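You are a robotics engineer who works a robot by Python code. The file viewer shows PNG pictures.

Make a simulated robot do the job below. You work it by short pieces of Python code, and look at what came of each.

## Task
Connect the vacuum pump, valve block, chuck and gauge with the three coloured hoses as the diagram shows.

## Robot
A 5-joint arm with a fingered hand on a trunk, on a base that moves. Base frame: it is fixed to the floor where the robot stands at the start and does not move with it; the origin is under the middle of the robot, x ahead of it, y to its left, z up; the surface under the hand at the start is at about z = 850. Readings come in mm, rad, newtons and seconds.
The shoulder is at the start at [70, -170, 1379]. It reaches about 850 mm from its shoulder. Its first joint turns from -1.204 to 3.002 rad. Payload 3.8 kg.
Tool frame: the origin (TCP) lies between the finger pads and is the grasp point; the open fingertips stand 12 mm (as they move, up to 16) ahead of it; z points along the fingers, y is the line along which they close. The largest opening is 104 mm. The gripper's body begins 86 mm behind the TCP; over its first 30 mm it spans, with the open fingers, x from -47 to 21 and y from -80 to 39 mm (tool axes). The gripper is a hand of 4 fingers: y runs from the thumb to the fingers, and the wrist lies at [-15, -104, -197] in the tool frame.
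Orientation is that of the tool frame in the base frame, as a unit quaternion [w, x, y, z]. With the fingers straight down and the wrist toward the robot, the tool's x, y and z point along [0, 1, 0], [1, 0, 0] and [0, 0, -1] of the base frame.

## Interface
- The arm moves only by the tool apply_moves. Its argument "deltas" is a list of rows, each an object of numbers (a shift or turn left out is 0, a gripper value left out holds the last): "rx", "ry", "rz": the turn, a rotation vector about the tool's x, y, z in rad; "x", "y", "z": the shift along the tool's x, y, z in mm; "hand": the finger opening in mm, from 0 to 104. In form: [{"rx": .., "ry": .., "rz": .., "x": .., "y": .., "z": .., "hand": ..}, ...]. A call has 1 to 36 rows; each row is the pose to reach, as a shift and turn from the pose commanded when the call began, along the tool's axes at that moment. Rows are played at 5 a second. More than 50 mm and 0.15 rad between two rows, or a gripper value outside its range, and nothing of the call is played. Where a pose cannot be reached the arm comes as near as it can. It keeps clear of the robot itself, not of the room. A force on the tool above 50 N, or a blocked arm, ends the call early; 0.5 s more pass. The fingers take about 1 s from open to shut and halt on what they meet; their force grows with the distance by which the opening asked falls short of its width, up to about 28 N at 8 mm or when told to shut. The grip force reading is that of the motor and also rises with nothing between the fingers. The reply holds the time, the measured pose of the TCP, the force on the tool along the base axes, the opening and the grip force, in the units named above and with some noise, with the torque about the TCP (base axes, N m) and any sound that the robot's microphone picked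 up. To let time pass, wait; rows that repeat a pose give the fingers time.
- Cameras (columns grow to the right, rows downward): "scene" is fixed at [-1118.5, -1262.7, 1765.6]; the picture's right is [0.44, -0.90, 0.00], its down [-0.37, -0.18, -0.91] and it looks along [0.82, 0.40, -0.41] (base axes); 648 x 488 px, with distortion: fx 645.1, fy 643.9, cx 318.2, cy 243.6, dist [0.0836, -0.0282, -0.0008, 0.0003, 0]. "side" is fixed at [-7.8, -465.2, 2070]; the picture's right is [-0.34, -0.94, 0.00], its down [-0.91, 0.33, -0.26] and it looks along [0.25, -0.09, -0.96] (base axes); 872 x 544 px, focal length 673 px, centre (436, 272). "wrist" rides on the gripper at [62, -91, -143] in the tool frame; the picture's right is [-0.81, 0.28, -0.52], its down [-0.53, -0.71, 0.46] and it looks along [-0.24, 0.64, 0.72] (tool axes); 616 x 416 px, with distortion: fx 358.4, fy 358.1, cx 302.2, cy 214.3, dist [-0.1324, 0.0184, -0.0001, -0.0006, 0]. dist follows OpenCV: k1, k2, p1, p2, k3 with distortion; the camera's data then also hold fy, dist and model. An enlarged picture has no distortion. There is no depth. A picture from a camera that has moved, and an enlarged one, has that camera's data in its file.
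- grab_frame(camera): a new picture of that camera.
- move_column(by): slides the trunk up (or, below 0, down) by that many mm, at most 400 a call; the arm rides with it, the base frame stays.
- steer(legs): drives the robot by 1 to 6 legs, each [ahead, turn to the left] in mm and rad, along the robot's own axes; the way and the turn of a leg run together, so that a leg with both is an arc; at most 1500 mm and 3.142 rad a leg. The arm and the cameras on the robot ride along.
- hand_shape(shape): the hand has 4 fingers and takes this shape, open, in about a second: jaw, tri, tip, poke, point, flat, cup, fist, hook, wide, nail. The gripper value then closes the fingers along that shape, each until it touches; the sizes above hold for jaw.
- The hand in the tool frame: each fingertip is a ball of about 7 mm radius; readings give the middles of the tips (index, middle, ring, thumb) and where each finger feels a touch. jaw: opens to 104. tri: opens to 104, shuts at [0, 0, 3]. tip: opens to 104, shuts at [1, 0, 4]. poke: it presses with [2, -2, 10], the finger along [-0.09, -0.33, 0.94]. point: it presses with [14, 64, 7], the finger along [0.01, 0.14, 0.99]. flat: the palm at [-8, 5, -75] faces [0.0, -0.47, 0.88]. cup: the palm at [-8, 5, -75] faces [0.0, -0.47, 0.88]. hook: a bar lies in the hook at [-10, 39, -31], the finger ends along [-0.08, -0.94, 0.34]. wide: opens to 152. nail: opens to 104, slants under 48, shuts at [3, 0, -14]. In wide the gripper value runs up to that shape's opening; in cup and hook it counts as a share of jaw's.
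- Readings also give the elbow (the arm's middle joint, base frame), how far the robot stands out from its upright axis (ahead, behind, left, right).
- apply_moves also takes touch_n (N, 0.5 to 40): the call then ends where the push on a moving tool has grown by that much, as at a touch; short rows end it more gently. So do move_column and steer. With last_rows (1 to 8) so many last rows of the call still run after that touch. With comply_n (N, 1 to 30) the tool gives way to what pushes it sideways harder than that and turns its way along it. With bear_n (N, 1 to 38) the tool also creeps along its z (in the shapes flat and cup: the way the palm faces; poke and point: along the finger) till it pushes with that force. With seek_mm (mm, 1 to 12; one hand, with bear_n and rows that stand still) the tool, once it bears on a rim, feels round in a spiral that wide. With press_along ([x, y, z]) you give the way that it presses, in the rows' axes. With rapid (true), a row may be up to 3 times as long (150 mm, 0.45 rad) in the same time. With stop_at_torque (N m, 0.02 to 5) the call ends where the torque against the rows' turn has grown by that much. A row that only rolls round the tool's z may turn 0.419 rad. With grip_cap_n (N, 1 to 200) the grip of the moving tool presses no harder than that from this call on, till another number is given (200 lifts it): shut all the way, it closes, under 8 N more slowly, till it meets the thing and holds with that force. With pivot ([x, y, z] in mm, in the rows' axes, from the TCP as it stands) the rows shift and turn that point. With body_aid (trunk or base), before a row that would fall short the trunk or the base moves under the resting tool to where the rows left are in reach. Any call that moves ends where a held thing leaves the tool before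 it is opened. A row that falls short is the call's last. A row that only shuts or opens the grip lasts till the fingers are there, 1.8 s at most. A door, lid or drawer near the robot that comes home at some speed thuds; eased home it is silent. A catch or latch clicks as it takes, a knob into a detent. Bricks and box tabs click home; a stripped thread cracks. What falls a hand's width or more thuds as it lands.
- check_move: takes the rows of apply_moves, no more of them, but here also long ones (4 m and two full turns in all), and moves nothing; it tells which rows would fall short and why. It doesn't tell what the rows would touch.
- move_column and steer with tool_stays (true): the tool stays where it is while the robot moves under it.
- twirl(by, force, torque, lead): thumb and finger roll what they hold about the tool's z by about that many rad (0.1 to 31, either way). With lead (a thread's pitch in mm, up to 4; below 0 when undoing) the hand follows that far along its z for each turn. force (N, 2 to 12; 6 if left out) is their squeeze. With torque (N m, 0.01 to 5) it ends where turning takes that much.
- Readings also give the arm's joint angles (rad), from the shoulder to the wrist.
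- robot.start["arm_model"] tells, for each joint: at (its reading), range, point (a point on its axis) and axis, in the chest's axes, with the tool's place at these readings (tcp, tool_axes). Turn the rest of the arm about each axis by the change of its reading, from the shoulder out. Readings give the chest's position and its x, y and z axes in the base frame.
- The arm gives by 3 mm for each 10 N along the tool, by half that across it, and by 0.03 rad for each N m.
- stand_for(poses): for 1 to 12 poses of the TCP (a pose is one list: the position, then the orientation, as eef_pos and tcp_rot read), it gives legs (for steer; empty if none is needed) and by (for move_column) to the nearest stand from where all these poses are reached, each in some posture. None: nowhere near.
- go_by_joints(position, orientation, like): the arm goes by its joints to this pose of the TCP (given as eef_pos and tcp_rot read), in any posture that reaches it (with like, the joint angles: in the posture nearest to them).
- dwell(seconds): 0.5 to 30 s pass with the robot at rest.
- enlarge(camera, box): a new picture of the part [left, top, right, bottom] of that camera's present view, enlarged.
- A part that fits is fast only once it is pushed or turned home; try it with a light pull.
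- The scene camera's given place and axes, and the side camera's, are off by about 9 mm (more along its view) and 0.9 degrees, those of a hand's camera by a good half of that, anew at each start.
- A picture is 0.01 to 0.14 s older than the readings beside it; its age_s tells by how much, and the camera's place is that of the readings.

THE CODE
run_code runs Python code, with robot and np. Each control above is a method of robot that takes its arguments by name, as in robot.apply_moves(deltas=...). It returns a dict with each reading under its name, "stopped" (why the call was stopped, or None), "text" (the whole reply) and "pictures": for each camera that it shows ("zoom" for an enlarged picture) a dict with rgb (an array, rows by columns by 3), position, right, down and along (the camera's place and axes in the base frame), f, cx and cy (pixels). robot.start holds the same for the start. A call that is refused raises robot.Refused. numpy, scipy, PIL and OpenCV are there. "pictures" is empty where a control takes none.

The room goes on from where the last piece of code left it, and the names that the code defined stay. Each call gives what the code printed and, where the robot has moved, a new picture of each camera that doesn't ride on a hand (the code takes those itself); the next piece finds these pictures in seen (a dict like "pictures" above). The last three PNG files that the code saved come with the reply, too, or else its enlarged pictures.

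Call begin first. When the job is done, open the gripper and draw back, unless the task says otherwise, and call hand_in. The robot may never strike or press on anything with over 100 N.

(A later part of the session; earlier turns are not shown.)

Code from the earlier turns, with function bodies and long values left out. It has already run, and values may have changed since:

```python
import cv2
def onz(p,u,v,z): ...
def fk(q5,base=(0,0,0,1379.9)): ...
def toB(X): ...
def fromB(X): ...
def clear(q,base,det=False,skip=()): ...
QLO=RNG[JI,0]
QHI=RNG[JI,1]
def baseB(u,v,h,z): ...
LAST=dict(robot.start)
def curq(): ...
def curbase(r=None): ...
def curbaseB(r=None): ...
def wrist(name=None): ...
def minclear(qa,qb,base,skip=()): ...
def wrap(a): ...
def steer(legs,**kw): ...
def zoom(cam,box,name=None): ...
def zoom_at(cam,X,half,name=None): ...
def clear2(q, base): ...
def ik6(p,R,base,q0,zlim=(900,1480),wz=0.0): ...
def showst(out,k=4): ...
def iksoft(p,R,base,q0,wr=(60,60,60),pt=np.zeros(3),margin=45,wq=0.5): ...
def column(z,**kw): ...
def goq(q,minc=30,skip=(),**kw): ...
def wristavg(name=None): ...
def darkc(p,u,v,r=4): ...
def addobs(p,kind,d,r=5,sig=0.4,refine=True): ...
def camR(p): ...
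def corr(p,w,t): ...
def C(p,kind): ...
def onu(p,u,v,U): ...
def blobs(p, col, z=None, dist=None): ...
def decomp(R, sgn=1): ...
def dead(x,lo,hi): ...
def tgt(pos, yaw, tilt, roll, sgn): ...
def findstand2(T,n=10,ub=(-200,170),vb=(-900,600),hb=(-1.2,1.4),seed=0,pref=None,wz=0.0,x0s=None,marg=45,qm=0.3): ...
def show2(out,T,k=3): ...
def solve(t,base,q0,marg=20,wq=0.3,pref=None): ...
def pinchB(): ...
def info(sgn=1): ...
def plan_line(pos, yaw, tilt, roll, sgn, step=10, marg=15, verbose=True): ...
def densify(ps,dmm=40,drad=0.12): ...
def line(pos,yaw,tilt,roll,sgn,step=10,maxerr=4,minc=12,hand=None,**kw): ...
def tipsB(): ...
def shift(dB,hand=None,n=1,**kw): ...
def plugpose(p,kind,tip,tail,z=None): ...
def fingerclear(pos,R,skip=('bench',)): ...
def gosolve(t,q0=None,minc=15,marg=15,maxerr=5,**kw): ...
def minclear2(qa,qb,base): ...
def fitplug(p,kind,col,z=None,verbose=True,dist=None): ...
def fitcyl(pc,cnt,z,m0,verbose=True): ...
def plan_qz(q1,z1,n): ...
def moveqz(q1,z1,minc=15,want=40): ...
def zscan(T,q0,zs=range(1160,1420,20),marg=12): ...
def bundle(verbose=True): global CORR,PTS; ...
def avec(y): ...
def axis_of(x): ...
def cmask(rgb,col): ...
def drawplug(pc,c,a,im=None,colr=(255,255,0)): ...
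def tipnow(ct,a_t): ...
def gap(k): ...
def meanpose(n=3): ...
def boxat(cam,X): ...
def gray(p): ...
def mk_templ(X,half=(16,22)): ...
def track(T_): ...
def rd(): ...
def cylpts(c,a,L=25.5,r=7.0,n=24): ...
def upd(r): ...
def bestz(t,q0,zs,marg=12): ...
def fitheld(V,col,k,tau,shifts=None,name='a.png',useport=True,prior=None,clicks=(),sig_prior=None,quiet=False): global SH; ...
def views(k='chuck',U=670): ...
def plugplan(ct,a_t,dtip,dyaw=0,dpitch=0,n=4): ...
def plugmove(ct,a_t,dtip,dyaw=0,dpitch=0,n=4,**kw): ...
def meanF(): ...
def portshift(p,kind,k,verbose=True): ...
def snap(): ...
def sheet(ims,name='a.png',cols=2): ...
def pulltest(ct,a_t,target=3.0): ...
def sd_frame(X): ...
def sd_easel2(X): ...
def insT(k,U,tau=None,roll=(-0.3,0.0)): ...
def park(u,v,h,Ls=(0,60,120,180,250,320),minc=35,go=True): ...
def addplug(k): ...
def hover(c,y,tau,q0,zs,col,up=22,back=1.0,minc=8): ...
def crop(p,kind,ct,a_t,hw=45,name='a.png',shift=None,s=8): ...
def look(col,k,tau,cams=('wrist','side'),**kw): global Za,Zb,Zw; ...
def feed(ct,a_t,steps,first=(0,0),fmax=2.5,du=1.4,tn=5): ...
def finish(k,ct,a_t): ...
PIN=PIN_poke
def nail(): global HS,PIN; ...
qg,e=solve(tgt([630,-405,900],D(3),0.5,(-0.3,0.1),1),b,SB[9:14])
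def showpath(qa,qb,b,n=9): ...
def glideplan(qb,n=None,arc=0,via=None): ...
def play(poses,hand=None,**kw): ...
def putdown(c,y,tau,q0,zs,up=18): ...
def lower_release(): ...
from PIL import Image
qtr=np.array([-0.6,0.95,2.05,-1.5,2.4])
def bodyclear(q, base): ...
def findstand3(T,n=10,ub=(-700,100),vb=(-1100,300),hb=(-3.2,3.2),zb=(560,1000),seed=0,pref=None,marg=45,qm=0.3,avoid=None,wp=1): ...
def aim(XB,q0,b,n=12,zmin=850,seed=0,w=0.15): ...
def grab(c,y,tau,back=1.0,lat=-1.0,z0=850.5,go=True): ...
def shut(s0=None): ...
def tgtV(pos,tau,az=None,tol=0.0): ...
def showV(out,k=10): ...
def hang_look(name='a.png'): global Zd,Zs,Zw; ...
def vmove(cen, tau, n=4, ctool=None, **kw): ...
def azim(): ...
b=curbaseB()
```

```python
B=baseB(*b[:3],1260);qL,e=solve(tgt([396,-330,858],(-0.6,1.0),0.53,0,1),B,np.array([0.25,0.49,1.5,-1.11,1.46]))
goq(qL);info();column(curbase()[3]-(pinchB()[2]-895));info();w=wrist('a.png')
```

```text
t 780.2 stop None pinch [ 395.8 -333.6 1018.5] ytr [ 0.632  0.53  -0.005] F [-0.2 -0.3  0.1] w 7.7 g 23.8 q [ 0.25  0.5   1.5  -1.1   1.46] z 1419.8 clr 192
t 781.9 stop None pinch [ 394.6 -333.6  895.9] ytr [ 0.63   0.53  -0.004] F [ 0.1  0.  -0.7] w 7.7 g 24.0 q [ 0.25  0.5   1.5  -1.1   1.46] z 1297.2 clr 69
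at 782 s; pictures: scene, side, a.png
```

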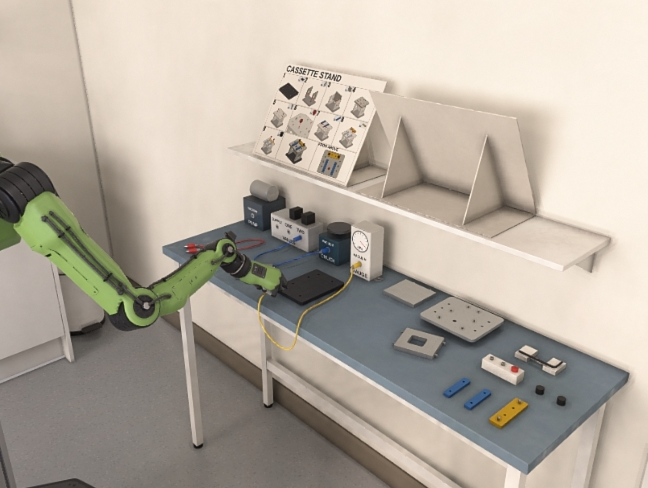

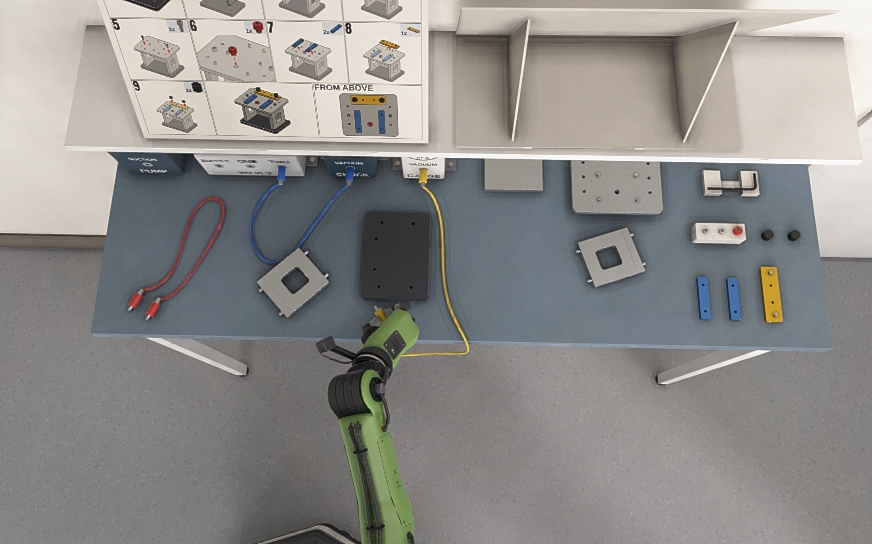

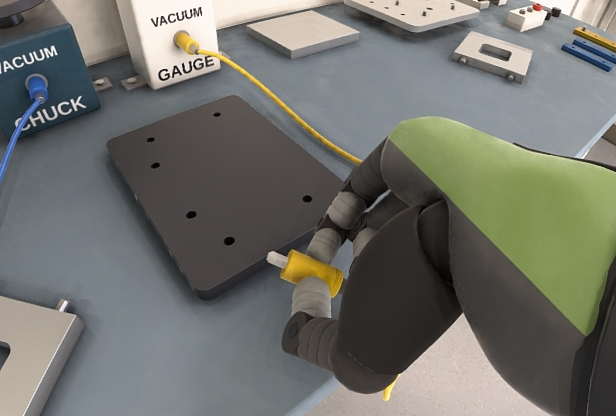

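```python
column(curbase()[3]-(pinchB()[2]-868),touch_n=3);info()
upd(robot.apply_moves(deltas=[{'hand':0}]*4,grip_cap_n=9));s0=snap()
column(curbase()[3]-(pinchB()[2]-856),touch_n=4);print(meanF());info();print(LAST['touch']);s1=snap()
sheet([s0,s1],'b.png')
ct,a_t,dd=look('yellow','one',0.45,cams=('wrist',),useport=False)
```

```text
t 784.4 stop None pinch [ 395.5 -333.1  868.8] ytr [ 0.632  0.53  -0.005] F [-0.6  0.1  0.3] w 7.7 g 24.0 q [ 0.25  0.5   1.5  -1.1   1.46] z 1270.5 clr 42
COL STOPPED the force on the tool changed by as much as was asked; the commanded pose is now the measured one
[0.899 0.198 1.69 ]
t 787.8 stop None pinch [ 396.2 -332.7  860.9] ytr [ 0.633  0.53  -0.003] F [-0.1  0.4  2.1] w 7.9 g 9.3 q [ 0.26  0.5   1.5  -1.1   1.46] z 1261.2 clr 32
[[2.9, 6.3, -12.9], None, None, [1.6, -6.9, -14.4]]
centre tool [  5.06  -1.17 -12.22] axis tool [ 0.961 -0.074  0.265] tau 0.269 | yaw 40.7 pitch 14.9 deg tip-port [-267.56 -247.51  -29.74]
at 788 s; pictures: scene, side, b.png, a.png
```

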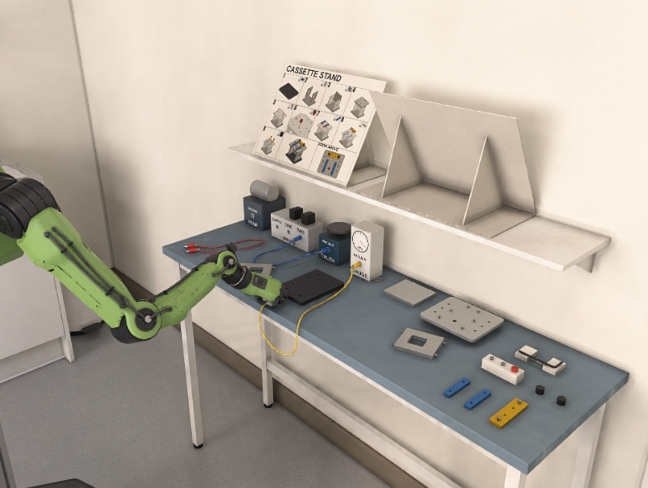

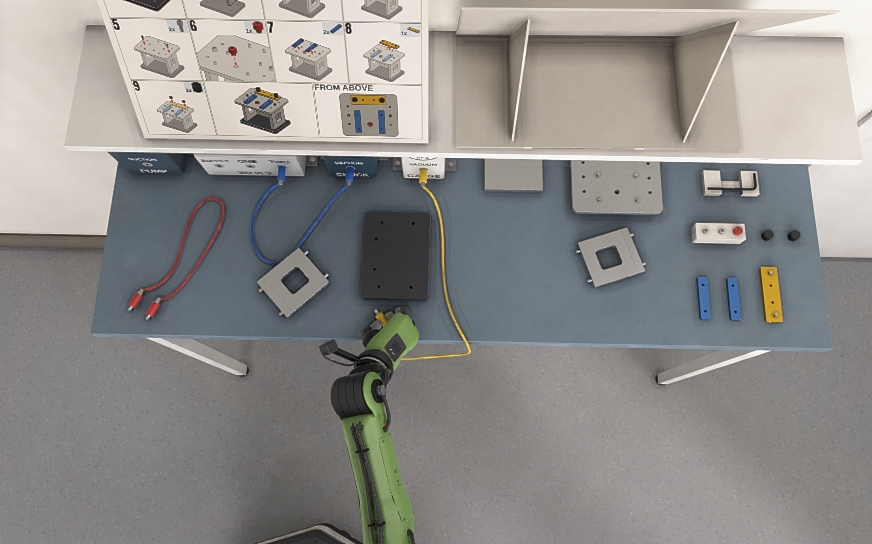

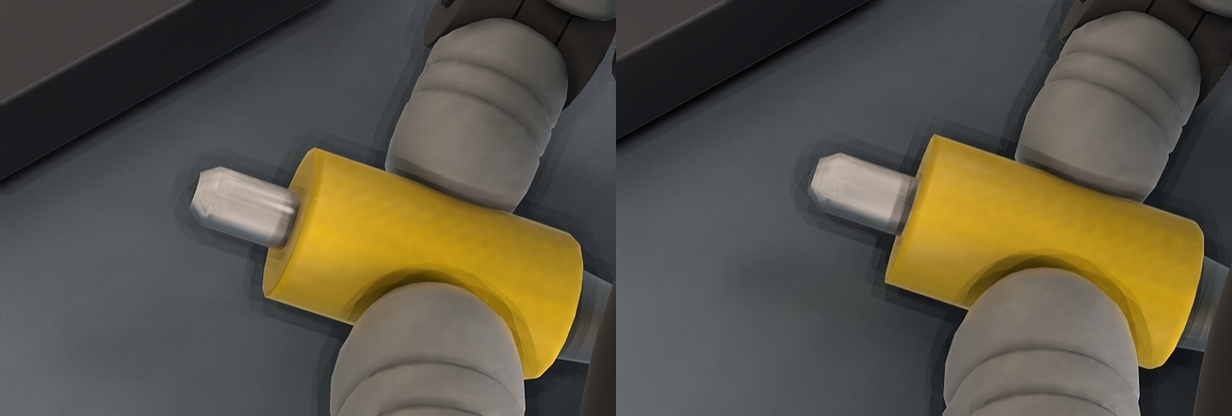

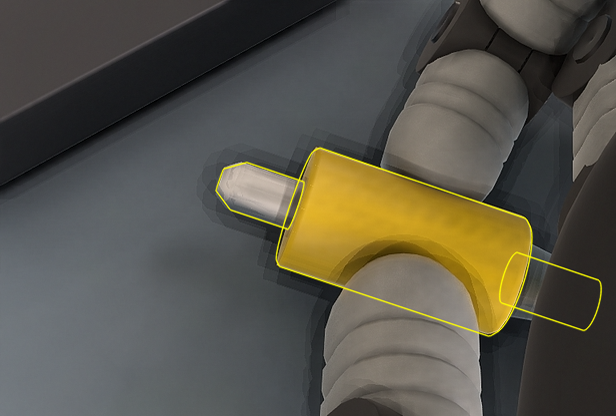

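```python
upd(robot.apply_moves(deltas=[{'hand':0}]*4,grip_cap_n=6))
for i in range(4):
    upd(robot.move_column(by=-1.5));F=meanF();print(F.round(1),pinchB().round(1),LAST['gripper_width'],LAST['touch'])
    if F[2]>4.0: break
ct,a_t,dd=look('yellow','one',0.5,cams=('wrist',),useport=False)
```

```text
[1.  0.5 3.2] [ 396.8 -330.9  860.9] 8.0 [[2.6, 6.3, -12.4], None, None, [2.4, -7.3, -14.1]]
[1.3 0.7 2.6] [ 395.5 -332.4  859.3] 8.2 [[3.4, 6.5, -13.1], None, None, [3.0, -7.0, -13.4]]
[0.6 0.6 4.2] [ 395.7 -332.2  859.1] 8.4 [[3.2, 5.9, -13.0], None, None, [3.0, -7.2, -13.5]]
centre tool [  5.09  -1.14 -10.79] axis tool [ 0.876 -0.075  0.477] tau 0.499 | yaw 40.5 pitch 1.8 deg tip-port [-266.78 -246.07  -37.65]
at 794 s; pictures: scene, side, a.png
```

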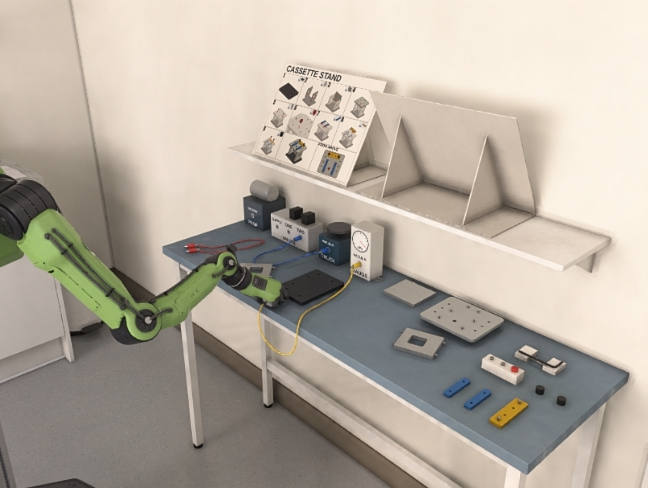

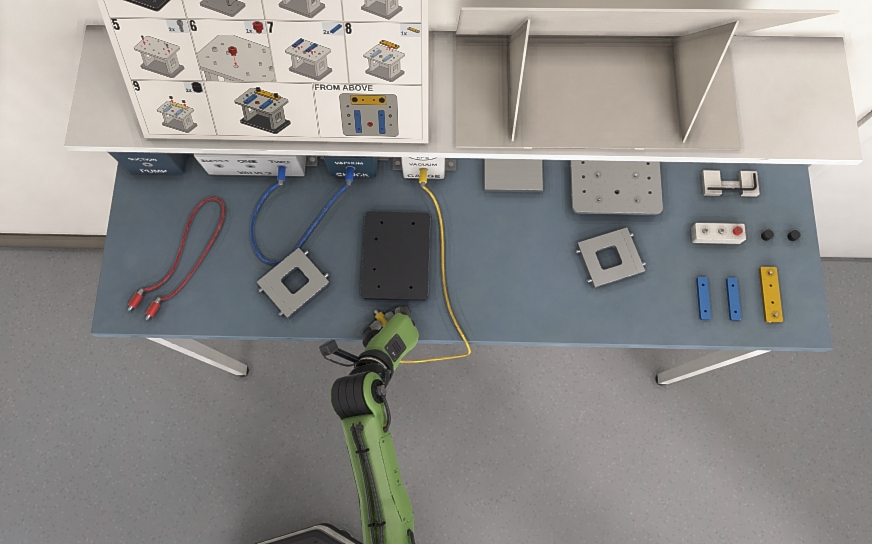

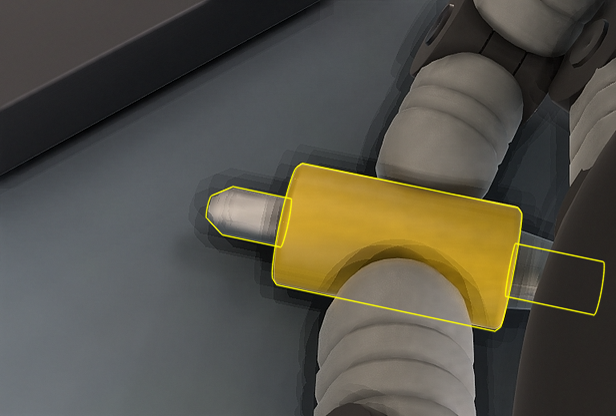

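```python
for cap in (10,16,24):
    upd(robot.apply_moves(deltas=[{'hand':0}]*4,grip_cap_n=cap));upd(robot.dwell(seconds=0.5))
    if cap==10: column(curbase()[3]+5)
info();column(1430);info();s0=snap();sheet([s0])
ANCH=np.array([645,-397,896.])
def region(lo,hi,pref,yaw=(-0.3,1.0),tilt=(0.3,0.75),roll=(-0.4,0.2)):
    def f(p,R):
        X=toB(p+R@PIN);d=decomp(R,1)
        return np.r_[dead(X,np.array(lo),np.array(hi)),0.03*(X-pref),200*dead(d[0],*yaw),200*dead(d[1],*tilt),200*dead(d[2],*roll)]
    f.sgn=1;return f
def simplan(steps,q=None,b=None):
    q=curq() if q is None else q;b=curbaseB().copy() if b is None else b.copy();plan=[]
    def rep(tag,cl):
        p,R,_=fk(q,baseB(*b));X=toB(p+R@PIN);print(tag,'base',b.round(2),'pinch',X.round(0),'ytr',np.round(decomp(R),2),'d %.0f'%np.linalg.norm(X-ANCH),'clr %.0f'%cl,q.round(2))
    for k,v in steps:
        if k=='s':
            L,t=v;cl=1e9
            for i in range(20):
                b[2]+=t/40;b[0]+=L/20*np.cos(b[2]);b[1]+=L/20*np.sin(b[2]);b[2]+=t/40;cl=min(cl,clear(q,baseB(*b)).min())
            plan.append(('s',v));rep('steer',cl)
        elif k=='z':
            cl=min(clear(q,baseB(*b[:3],z)).min() for z in np.linspace(b[3],v,8));b[3]=v;plan.append(('z',v));rep('col  ',cl)
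        else:
            qn,e=solve(v,baseB(*b),q,marg=50,wq=1.0);cl=minclear(q,qn,baseB(*b));q=qn;plan.append(('q',q));rep('arm  ',cl)
    return plan
b=curbaseB();hd=np.arctan2(225-b[1],60-b[0]);Ld=np.hypot(225-b[1],60-b[0]);print(hd,Ld)
pl=simplan([('a',region([200,-500,990],[480,-100,1080],[330,-420,1030])),('s',(0,hd-b[2])),
 ('a',region([200,-500,990],[480,-100,1080],[300,-330,1030])),('s',(Ld/2,0)),
 ('a',region([200,-500,990],[480,-100,1080],[330,-250,1030])),('s',(Ld/2,0))])
```

```text
t 799.0 stop None pinch [ 394.7 -331.2  860.5] ytr [ 0.63   0.53  -0.004] F [ 0.6 -0.3  0.6] w 6.5 g 23.4 q [ 0.25  0.5   1.5  -1.1   1.46] z 1261.6 clr 33
t 801.3 stop None pinch [ 396.5 -332.1 1028.6] ytr [ 0.63   0.53  -0.004] F [ 0.4 -0.   0.2] w 6.4 g 24.0 q [ 0.26  0.5   1.49 -1.09  1.46] z 1431.1 clr 198
0.7532259749976447 486.7054104481718
arm   base [-295.04 -107.9     0.3  1431.1 ] pinch [ 332. -420. 1029.] ytr [ 0.6   0.3  -0.12] d 341 clr 159 [ 0.06  0.69  1.66 -1.26  1.48]
steer base [-295.04 -107.9     0.75 1431.1 ] pinch [ 405. -116. 1029.] ytr [ 1.05  0.3  -0.12] d 393 clr 152 [ 0.06  0.69  1.66 -1.26  1.48]
arm   base [-295.04 -107.9     0.75 1431.1 ] pinch [ 333. -320. 1004.] ytr [ 0.52  0.3  -0.24] d 339 clr 135 [-0.46  1.    1.78 -1.47  2.28]
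steer base [-117.52   58.55    0.75 1431.1 ] pinch [ 511. -154. 1004.] ytr [ 0.52  0.3  -0.24] d 298 clr 96 [-0.46  1.    1.78 -1.47  2.28]
arm   base [-117.52   58.55    0.75 1431.1 ] pinch [ 432. -219.  990.] ytr [ 0.28  0.3  -0.31] d 293 clr 96 [-0.68  1.01  1.86 -1.65  2.58]
steer base [  60.    225.      0.75 1431.1 ] pinch [610. -53. 990.] ytr [ 0.28  0.3  -0.31] d 358 clr 21 [-0.68  1.01  1.86 -1.65  2.58]
at 801 s; pictures: scene, side, a.png
```

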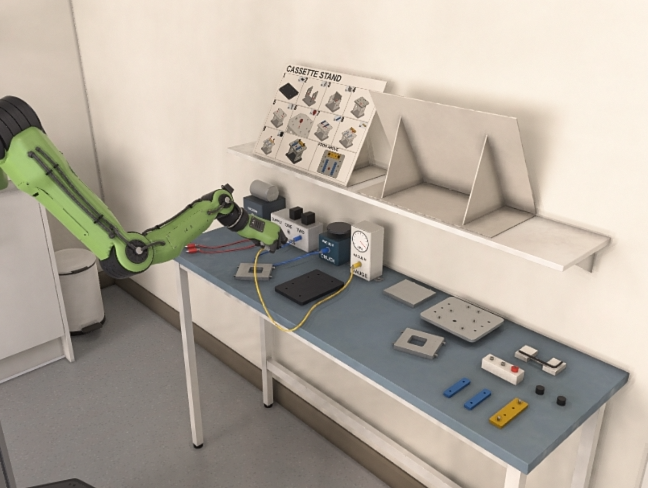

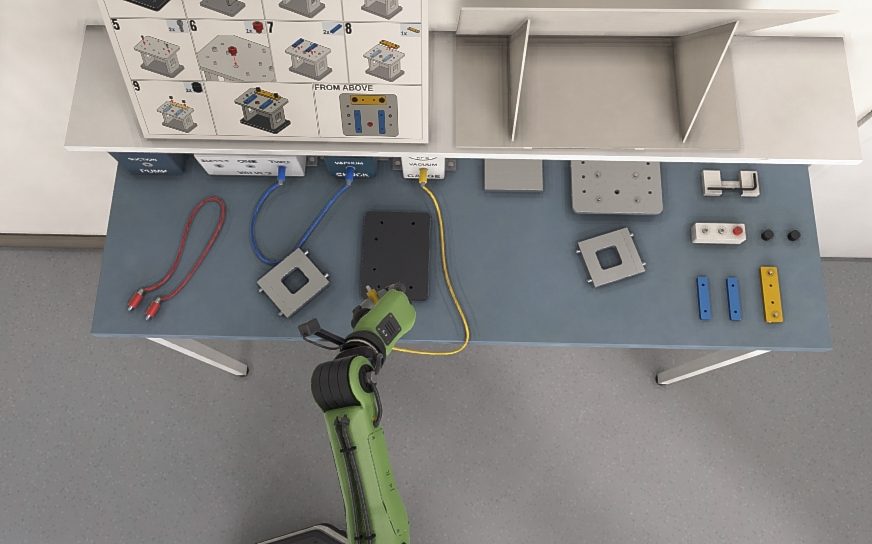

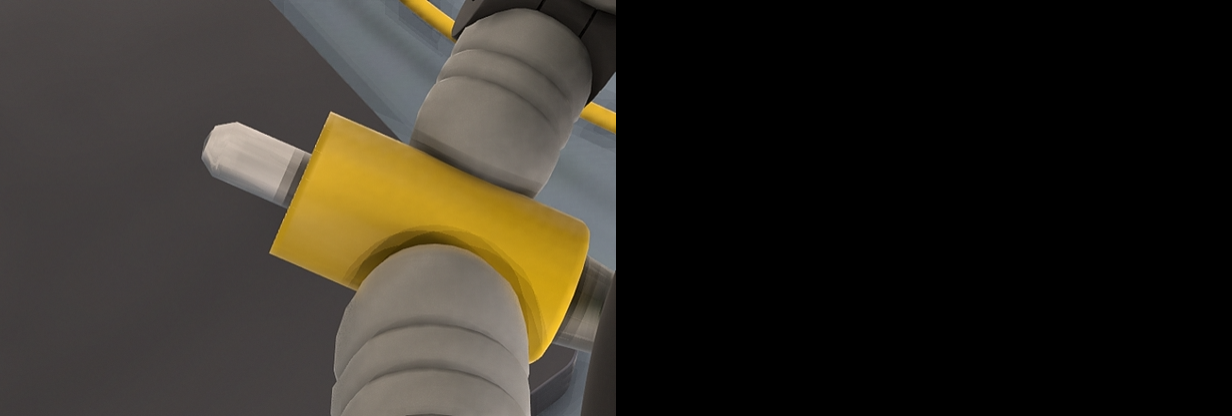

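```python
print(LAST['fingertips'],LAST['touch'],LAST['gripper_width'])
ct,a_t,dd=look('yellow','one',0.3,cams=('wrist','side'),useport=False)
Image.fromarray(np.hstack([cv2.resize(zoom_at('scene',fromB(pinchB()),54)['rgb'],(722,544)),zoom_at('side',fromB(pinchB()),72.6)['rgb']])).save('b.png')
```

```text
[[3.1, 9.9, -13.2], [-8.1, -2.5, -58.8], [-25.4, -4.3, -65.9], [3.0, -11.5, -14.6]] [[3.3, 7.3, -11.4], None, None, [3.2, -7.2, -13.4]] 6.4
centre tool [  5.06   0.41 -11.86] axis tool [0.968 0.01  0.252] tau 0.255 | yaw 35.7 pitch 15.8 deg tip-port [-264.78 -249.57  138.46]
at 802 s; pictures: scene, side, a.png, b.png
```

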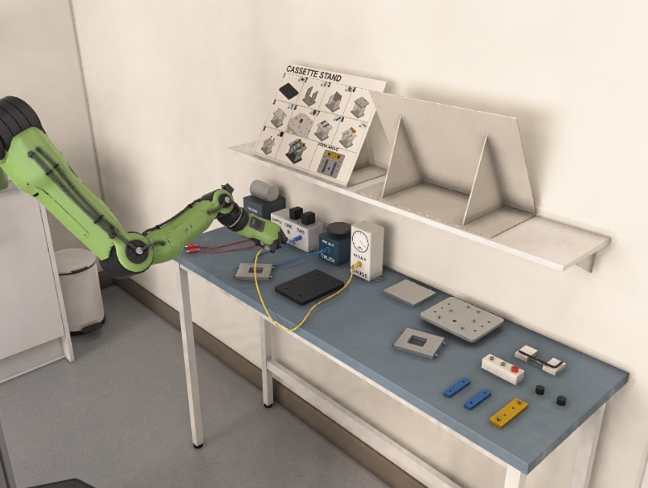

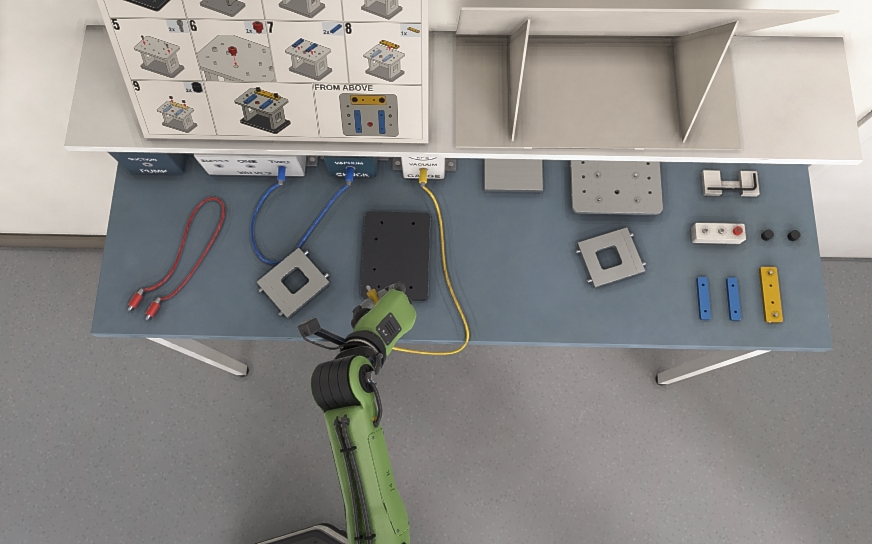

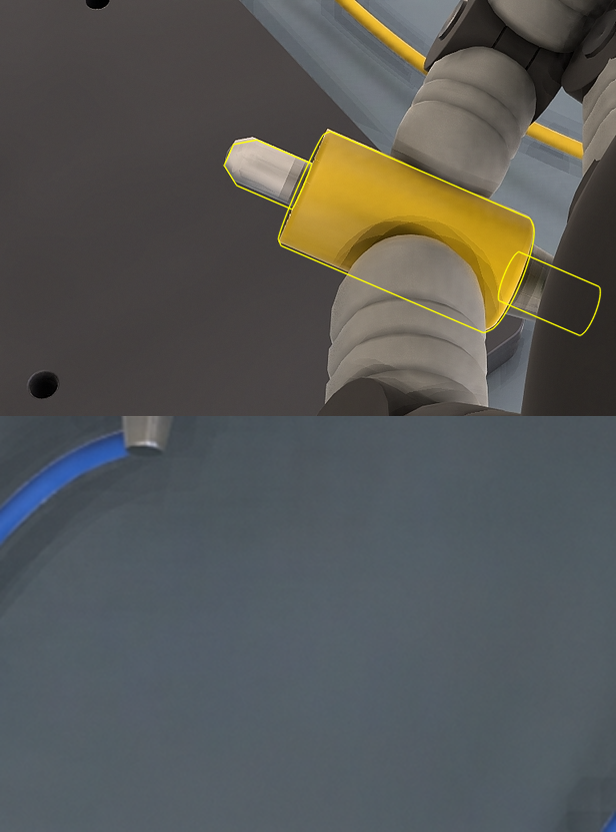

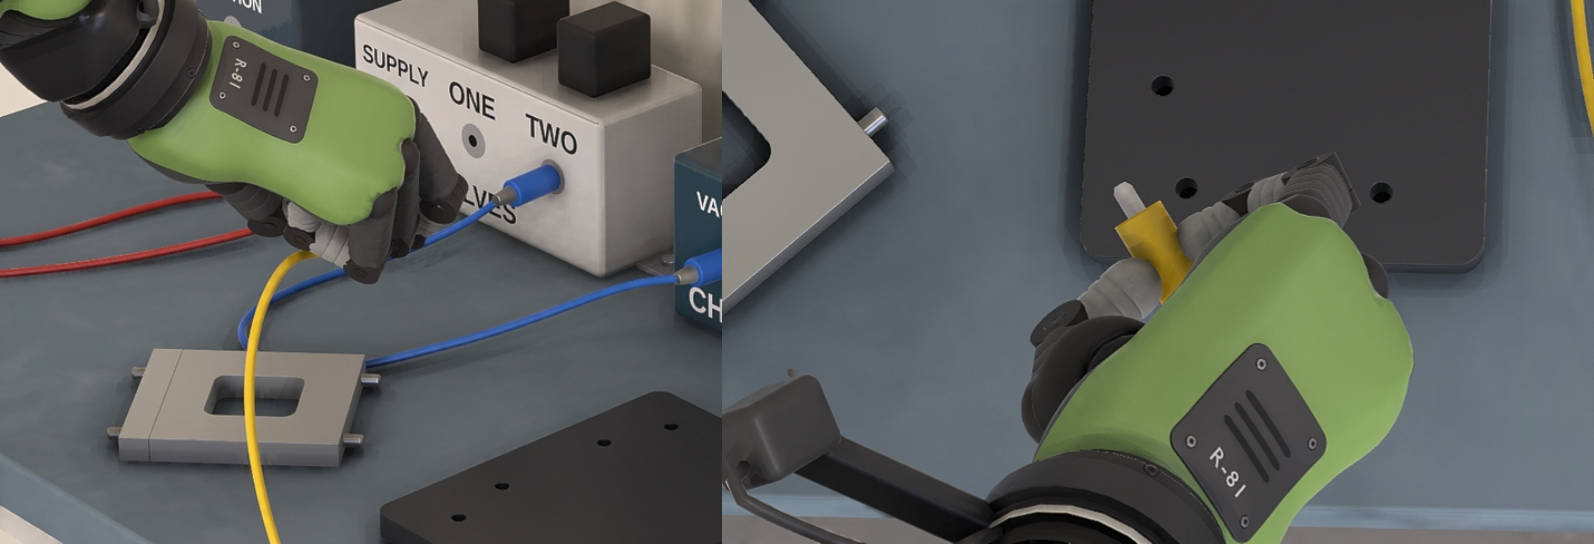

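```python
pl=simplan([('a',region([200,-500,990],[480,-100,1080],[330,-420,1030],tilt=(0.4,0.75))),('s',(0,hd-b[2])),
 ('a',region([200,-500,990],[480,-100,1080],[300,-330,1030],tilt=(0.35,0.75))),('s',(Ld/2,0)),
 ('a',region([200,-500,990],[480,-100,1080],[300,-280,1030],tilt=(0.35,0.75),yaw=(-0.1,0.5))),('z',1390),('s',(Ld/2,0))])
def runplan(pl):
    for k,v in pl:
        r=steer([list(v)]) if k=='s' else column(v) if k=='z' else goq(v)
        info()
        if r and r['stopped']: raise Exception('stopped')
runplan(pl[:4]);print(curbaseB());sheet([snap()])
```

```text
arm   base [-294.87 -106.98    0.3  1429.7 ] pinch [ 333. -419. 1029.] ytr [ 0.54  0.4  -0.1 ] d 340 clr 159 [ 0.03  0.7   1.67 -1.21  1.61]
steer base [-294.87 -106.98    0.75 1429.7 ] pinch [ 406. -115. 1029.] ytr [ 0.99  0.4  -0.1 ] d 392 clr 152 [ 0.03  0.7   1.67 -1.21  1.61]
arm   base [-294.87 -106.98    0.75 1429.7 ] pinch [ 378. -297.  990.] ytr [ 0.58  0.35 -0.18] d 300 clr 125 [-0.31  0.94  1.62 -1.28  2.15]
steer base [-117.35   59.47    0.75 1429.7 ] pinch [ 556. -131.  990.] ytr [ 0.58  0.35 -0.18] d 296 clr 66 [-0.31  0.94  1.62 -1.28  2.15]
arm   base [-117.35   59.47    0.75 1429.7 ] pinch [ 451. -232.  990.] ytr [ 0.19  0.35 -0.33] d 272 clr 66 [-0.61  1.    1.78 -1.65  2.6 ]
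col   base [-117.35   59.47    0.75 1390.  ] pinch [ 451. -232.  950.] ytr [ 0.19  0.35 -0.33] d 261 clr 63 [-0.61  1.    1.78 -1.65  2.6 ]
steer base [  60.18  225.93    0.75 1390.  ] pinch [628. -65. 950.] ytr [ 0.19  0.35 -0.33] d 337 clr 42 [-0.61  1.    1.78 -1.65  2.6 ]
t 803.8 stop None pinch [ 332.2 -421.3 1030.7] ytr [ 0.541  0.406 -0.103] F [-0.4  0.   0.4] w 6.4 g 23.7 q [ 0.02  0.71  1.67 -1.21  1.62] z 1429.8 clr 218
t 805.6 stop None pinch [ 407.9 -127.3 1029.5] ytr [ 0.982  0.407 -0.107] F [0.1 1.  0.7] w 6.4 g 24.0 q [ 0.02  0.71  1.67 -1.2   1.62] z 1430.6 clr 171
t 807.4 stop None pinch [ 376.9 -307.5  991.9] ytr [ 0.569  0.354 -0.179] F [ 0.1 -0.2  0.7] w 6.4 g 24.4 q [-0.31  0.94  1.62 -1.28  2.15] z 1430.6 clr 175
t 809.3 stop None pinch [ 554.  -141.7  991.2] ytr [ 0.571  0.351 -0.179] F [-0.1 -0.3  0.4] w 6.4 g 23.6 q [-0.31  0.94  1.62 -1.28  2.15] z 1430.7 clr 68
[-119.01    54.155    0.745 1430.7  ]
at 809 s; pictures: scene, side, a.png
```

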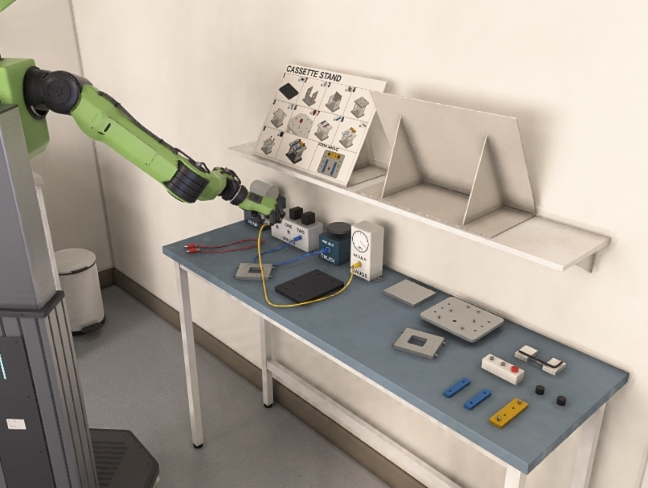

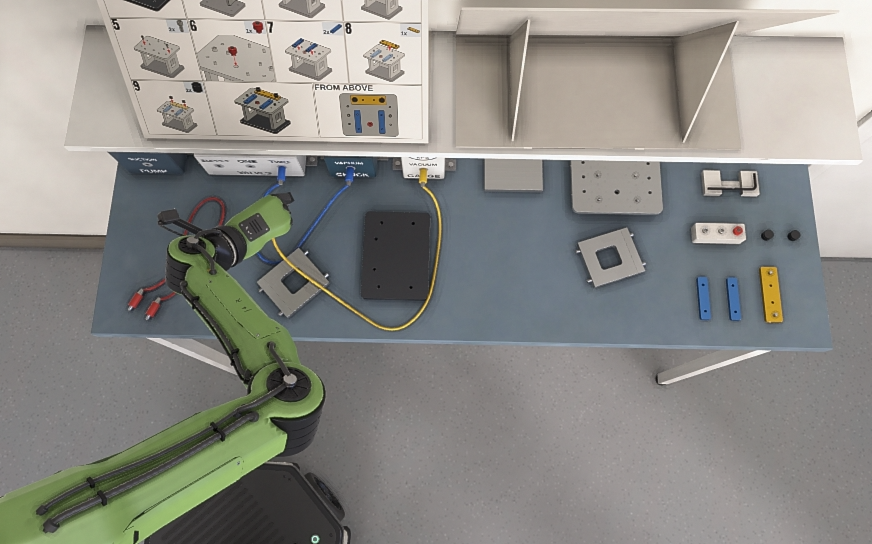

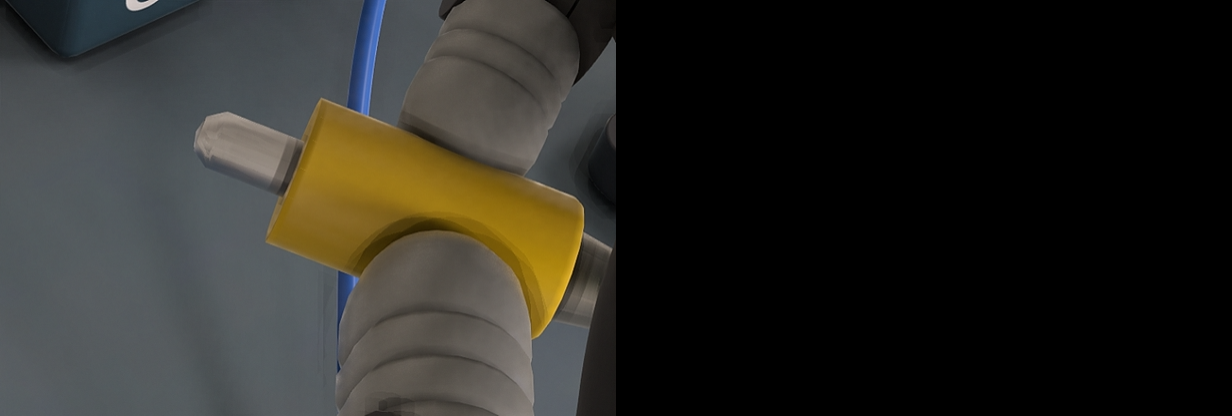

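```python
pl=simplan([('a',region([200,-500,990],[480,-100,1080],[300,-280,1030],tilt=(0.35,0.75),yaw=(-0.1,0.5))),('z',1390),('s',(235,0))])
runplan(pl);print(curbaseB());sheet([snap()])
b=curbaseB()
for z in (1340,1360,1380,1400,1420):
    B=baseB(*b[:3],z);q,e=solve(tgt([632,-52,858],(-0.2,0.3),0.53,0,1),B,curq());q1,e1=solve(insT('one',666,0.5,(-0.25,0.08)),B,qg)
    print('  ',z,'level',q.round(2),'e %.1f yaw %.2f'%(e,decomp(fk(q,B)[1])[0]),{k:v for k,v in clear(q,B,det=True).items() if v[0]<30},'| ins','e %.1f roll %.2f'%(e1,decomp(fk(q1,B)[1])[2]),{k:v for k,v in clear(q1,B,det=True).items() if v[0]<25})
```

```text
arm   base [-119.01   54.16    0.74 1430.7 ] pinch [ 369. -272.  990.] ytr [ 0.1   0.35 -0.37] d 317 clr 68 [-0.83  1.    1.92 -1.75  2.81]
col   base [-119.01   54.16    0.74 1390.  ] pinch [ 369. -272.  949.] ytr [ 0.1   0.35 -0.37] d 307 clr 75 [-0.83  1.    1.92 -1.75  2.81]
steer base [  53.81  213.4     0.74 1390.  ] pinch [ 542. -113.  949.] ytr [ 0.1   0.35 -0.37] d 307 clr 60 [-0.83  1.    1.92 -1.75  2.81]
t 811.3 stop None pinch [ 370.7 -271.9  990.5] ytr [ 0.102  0.35  -0.374] F [ 0.1 -0.4 -0.8] w 6.4 g 24.0 q [-0.84  1.01  1.92 -1.75  2.82] z 1430.7 clr 161
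t 812.4 stop None pinch [ 370.6 -272.2  950. ] ytr [ 0.102  0.35  -0.374] F [0.2 0.2 0.1] w 6.8 g 23.7 q [-0.83  1.    1.92 -1.74  2.81] z 1389.7 clr 120
t 814.0 stop None pinch [ 546.  -111.8  948.4] ytr [ 0.104  0.345 -0.372] F [ 1.2  0.3 -0.2] w 6.8 g 24.2 q [-0.83  1.    1.91 -1.74  2.81] z 1390.3 clr 79
[  58.772  218.072    0.743 1390.3  ]
   1340 level [-0.76  1.04  1.74 -1.16  2.88] e 0.6 yaw 0.30 {'bench': (-3, 10), 'plug_two': (14, 12), 'apron': (20, 10)} | ins e 0.4 roll -0.22 {'motor': (16, 21), 'valve': (8, 10), 'plug_two': (13, 11)}
   1360 level [-0.6   0.91  1.66 -1.26  2.81] e 0.0 yaw 0.15 {'bench': (-2, 10), 'plug_two': (17, 12), 'apron': (21, 10)} | ins e 0.1 roll -0.18 {'motor': (19, 21), 'valve': (8, 10), 'plug_two': (13, 11)}
   1380 level [-0.4   0.78  1.52 -1.43  2.82] e 0.0 yaw -0.12 {'bench': (-2, 10), 'plug_two': (27, 12), 'apron': (21, 10)} | ins e 0.0 roll -0.13 {'bracket': (20, 21), 'motor': (22, 21), 'valve': (8, 10), 'plug_two': (12, 11)}
   1400 level [-0.33  0.73  1.42 -1.43  2.82] e 2.9 yaw -0.20 {'bench': (-1, 10), 'plug_two': (29, 12), 'apron': (22, 10)} | ins e 0.3 roll -0.08 {'bracket': (16, 21), 'valve': (8, 10), 'plug_two': (11, 11)}
   1420 level [-0.3   0.7   1.35 -1.37  2.8 ] e 6.9 yaw -0.21 {'bench': (0, 10), 'plug_two': (27, 12), 'apron': (23, 10)} | ins e 0.5 roll -0.03 {'bracket': (13, 21), 'valve': (8, 10), 'plug_two': (9, 12)}
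at 814 s; pictures: scene, side, a.png
```

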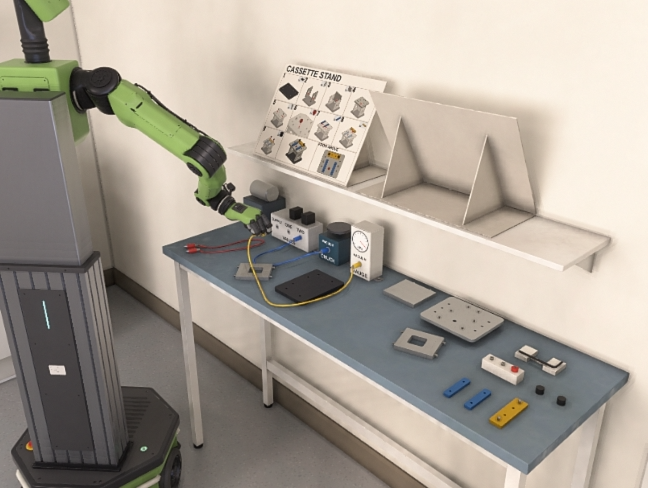

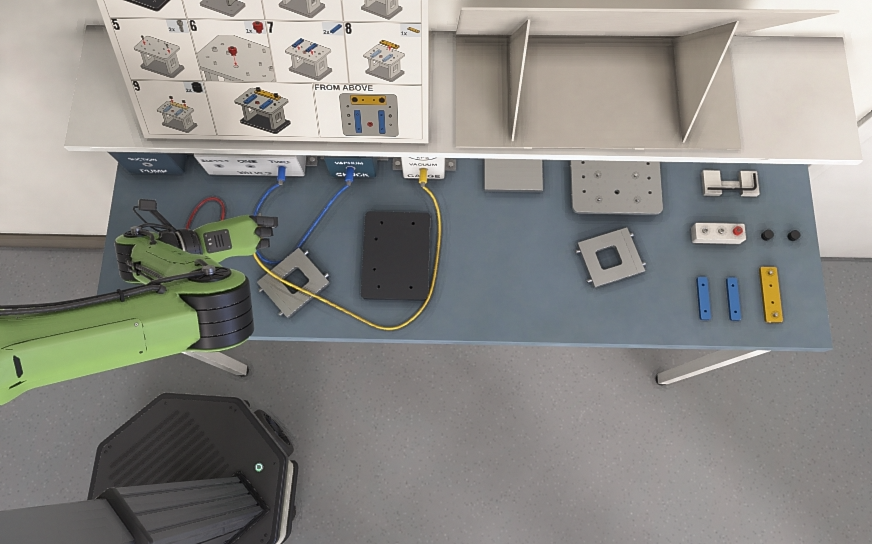

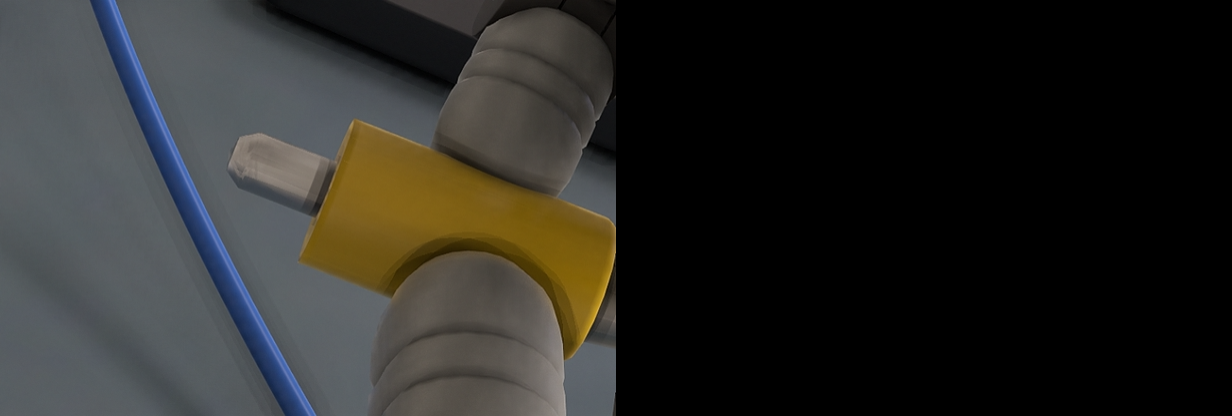

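```python
b=curbaseB();B=baseB(*b[:3],1368);qL,e=solve(tgt([632,-50,858],(-0.1,0.2),0.54,0,1),B,curq());print(qL,e,np.round(decomp(fk(qL,B)[1]),2))
column(1410)
ps,cm=glideplan(qL,arc=8)
if cm>15:
    r=play(densify(ps));info()
w=wrist('a.png')
```

```text
[-0.482  0.825  1.601 -1.389  2.82 ] 0.0003457931290995475 [-0.02  0.54  0.  ]
glide n 12 clr 29 ytr [[0.09, 0.37, -0.35], [0.06, 0.43, -0.27], [0.03, 0.47, -0.17], [-0.0, 0.52, -0.07]]
t 818.9 stop None pinch [631.3 -50.9 899.5] ytr [-0.023  0.537  0.008] F [-0.  -0.4  0.1] w 6.8 g 24.2 q [-0.47  0.82  1.59 -1.38  2.81] z 1412.7 clr 41
at 819 s; pictures: scene, side, a.png
```

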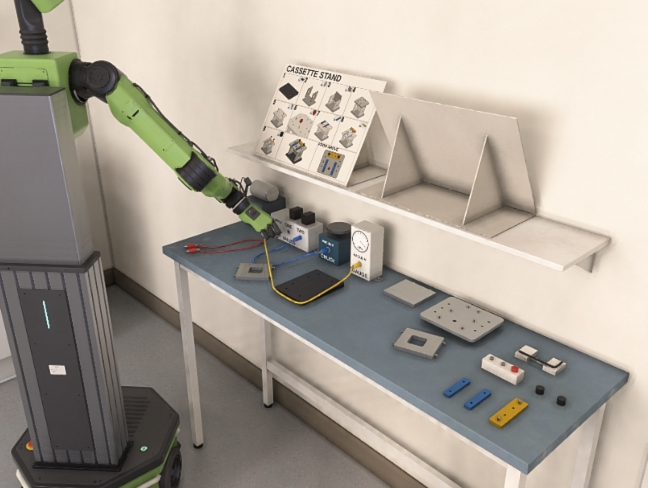

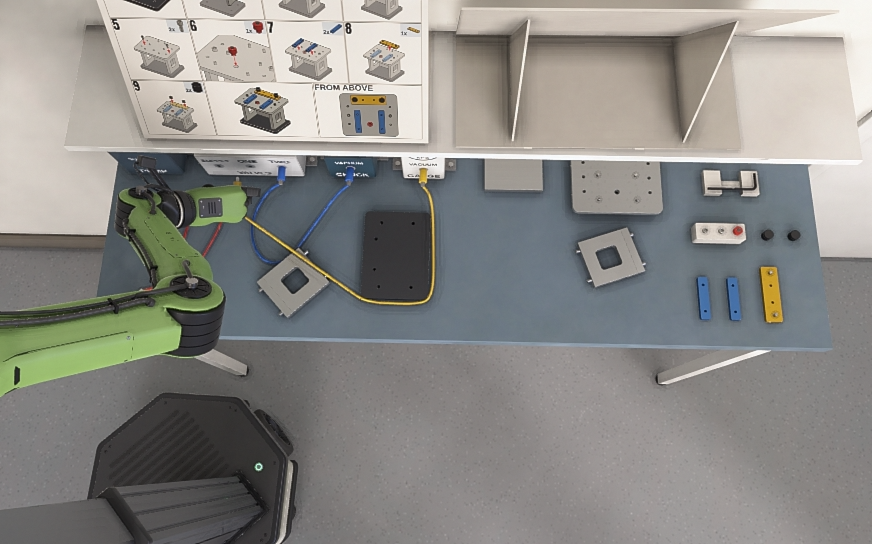

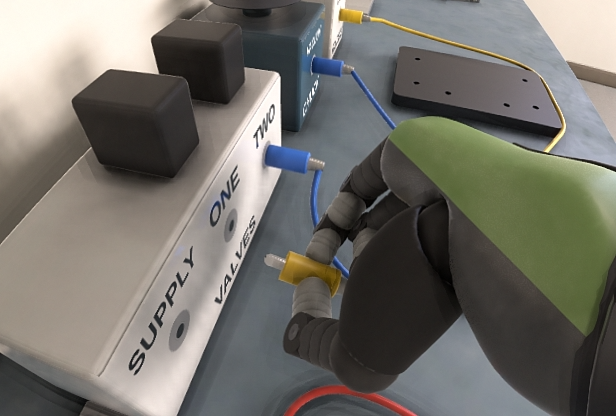

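```python
pc=C(w,'wrist')
for uv in [(290,410),(325,389),(370,397),(410,413)]: print('red',toB(onz(pc,*uv,853.5)).round(0))
for uv in [(316,215),(345,270)]: print('blue',toB(onz(pc,*uv,858)).round(0))
print(meanF())
Z=zoom('side',[220,165,460,315],'a.png')
pc=C(Z,'side')
ct,a_t,dd=look('yellow','one',0.25,cams=('wrist',),useport=False,name='b.png')
```

```text
red [631.  -1. 854.]
red [616. -15. 854.]
red [594. -16. 854.]
red [573. -13. 854.]
blue [ 646. -122.  858.]
blue [620. -84. 858.]
[-0.534 -0.754 -0.49 ]
centre tool [  4.6   -1.1  -10.98] axis tool [ 0.976 -0.069  0.209] tau 0.211 | yaw 2.8 pitch 18.6 deg tip-port [-25.41  19.01   8.2 ]
at 820 s; pictures: scene, side, a.png, b.png
```

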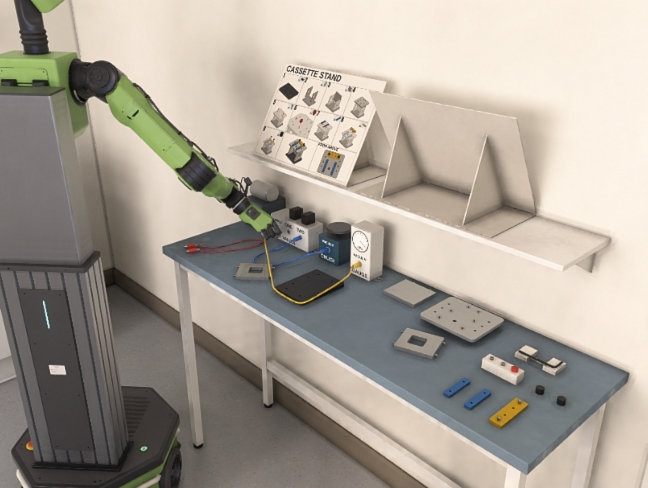

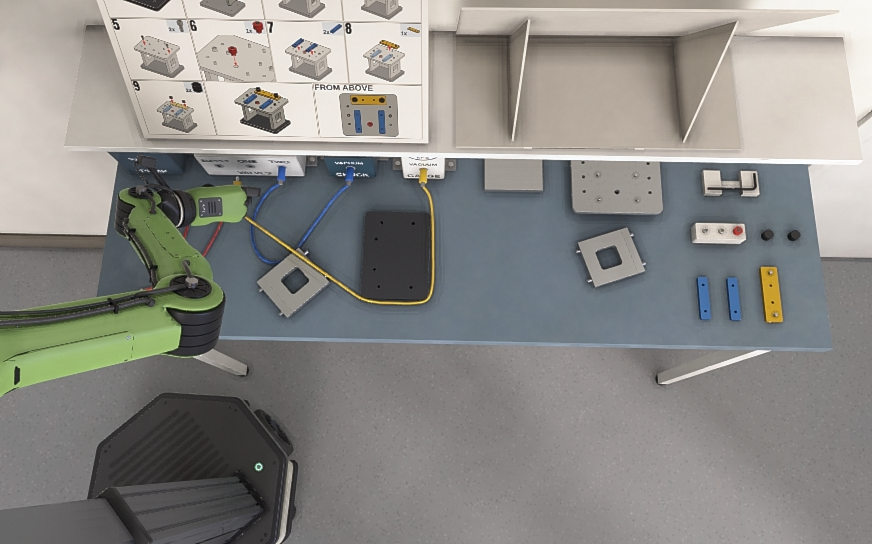

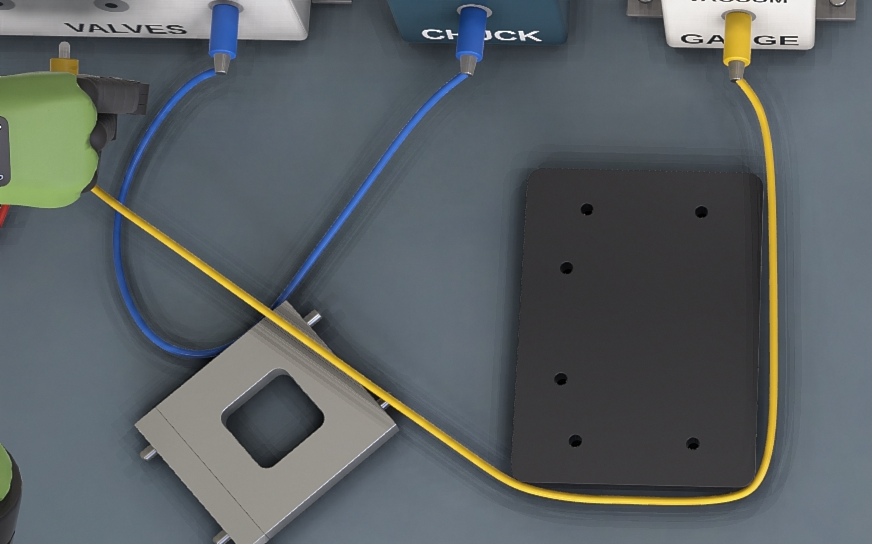

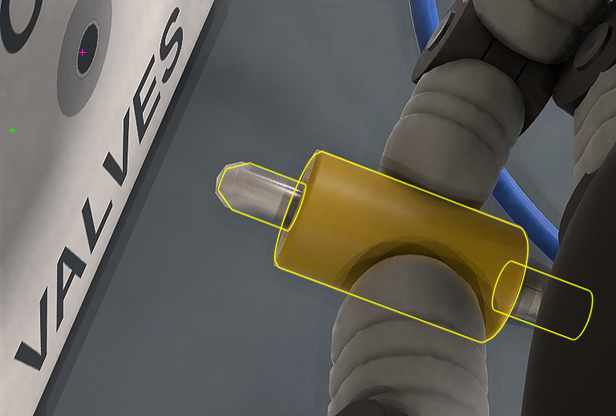

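```python
def near(P,tol=8,**kw):
    P=np.array(P,float);k=dict(yaw=(-0.4,1.2),tilt=(0.2,1.1),roll=(-0.7,0.3));k.update(kw);return region(P-tol,P+tol,P,**k)
pl=simplan([('a',near([530,-110,965])),('z',1475),('a',near([500,-130,1090])),('a',near([495,-125,1140])),('a',near([490,-100,1170])),('a',near([480,-50,1175]))])
```

```text
arm   base [  56.26  213.77    0.74 1412.7 ] pinch [ 532. -111.  962.] ytr [-0.07  0.39 -0.36] d 315 clr 28 [-0.73  0.91  1.88 -1.84  2.83]
col   base [  56.26  213.77    0.74 1475.  ] pinch [ 532. -111. 1024.] ytr [-0.07  0.39 -0.36] d 334 clr 21 [-0.73  0.91  1.88 -1.84  2.83]
arm   base [  56.26  213.77    0.74 1475.  ] pinch [ 502. -130. 1086.] ytr [ 0.16  0.29 -0.55] d 357 clr 21 [-1.02  1.1   2.1  -1.98  2.88]
arm   base [  56.26  213.77    0.74 1475.  ] pinch [ 513. -114. 1108.] ytr [ 0.27  0.31 -0.56] d 378 clr 61 [-1.12  1.24  2.18 -1.98  2.97]
arm   base [  56.26  213.77    0.74 1475.  ] pinch [ 517.  -81. 1116.] ytr [ 0.34  0.31 -0.5 ] d 405 clr 54 [-1.12  1.28  2.27 -1.98  2.97]
arm   base [  56.26  213.77    0.74 1475.  ] pinch [ 500.  -26. 1127.] ytr [ 0.45  0.31 -0.36] d 460 clr 54 [-1.12  1.32  2.45 -1.98  2.97]
at 820 s; pictures: none, as the robot has not moved
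```

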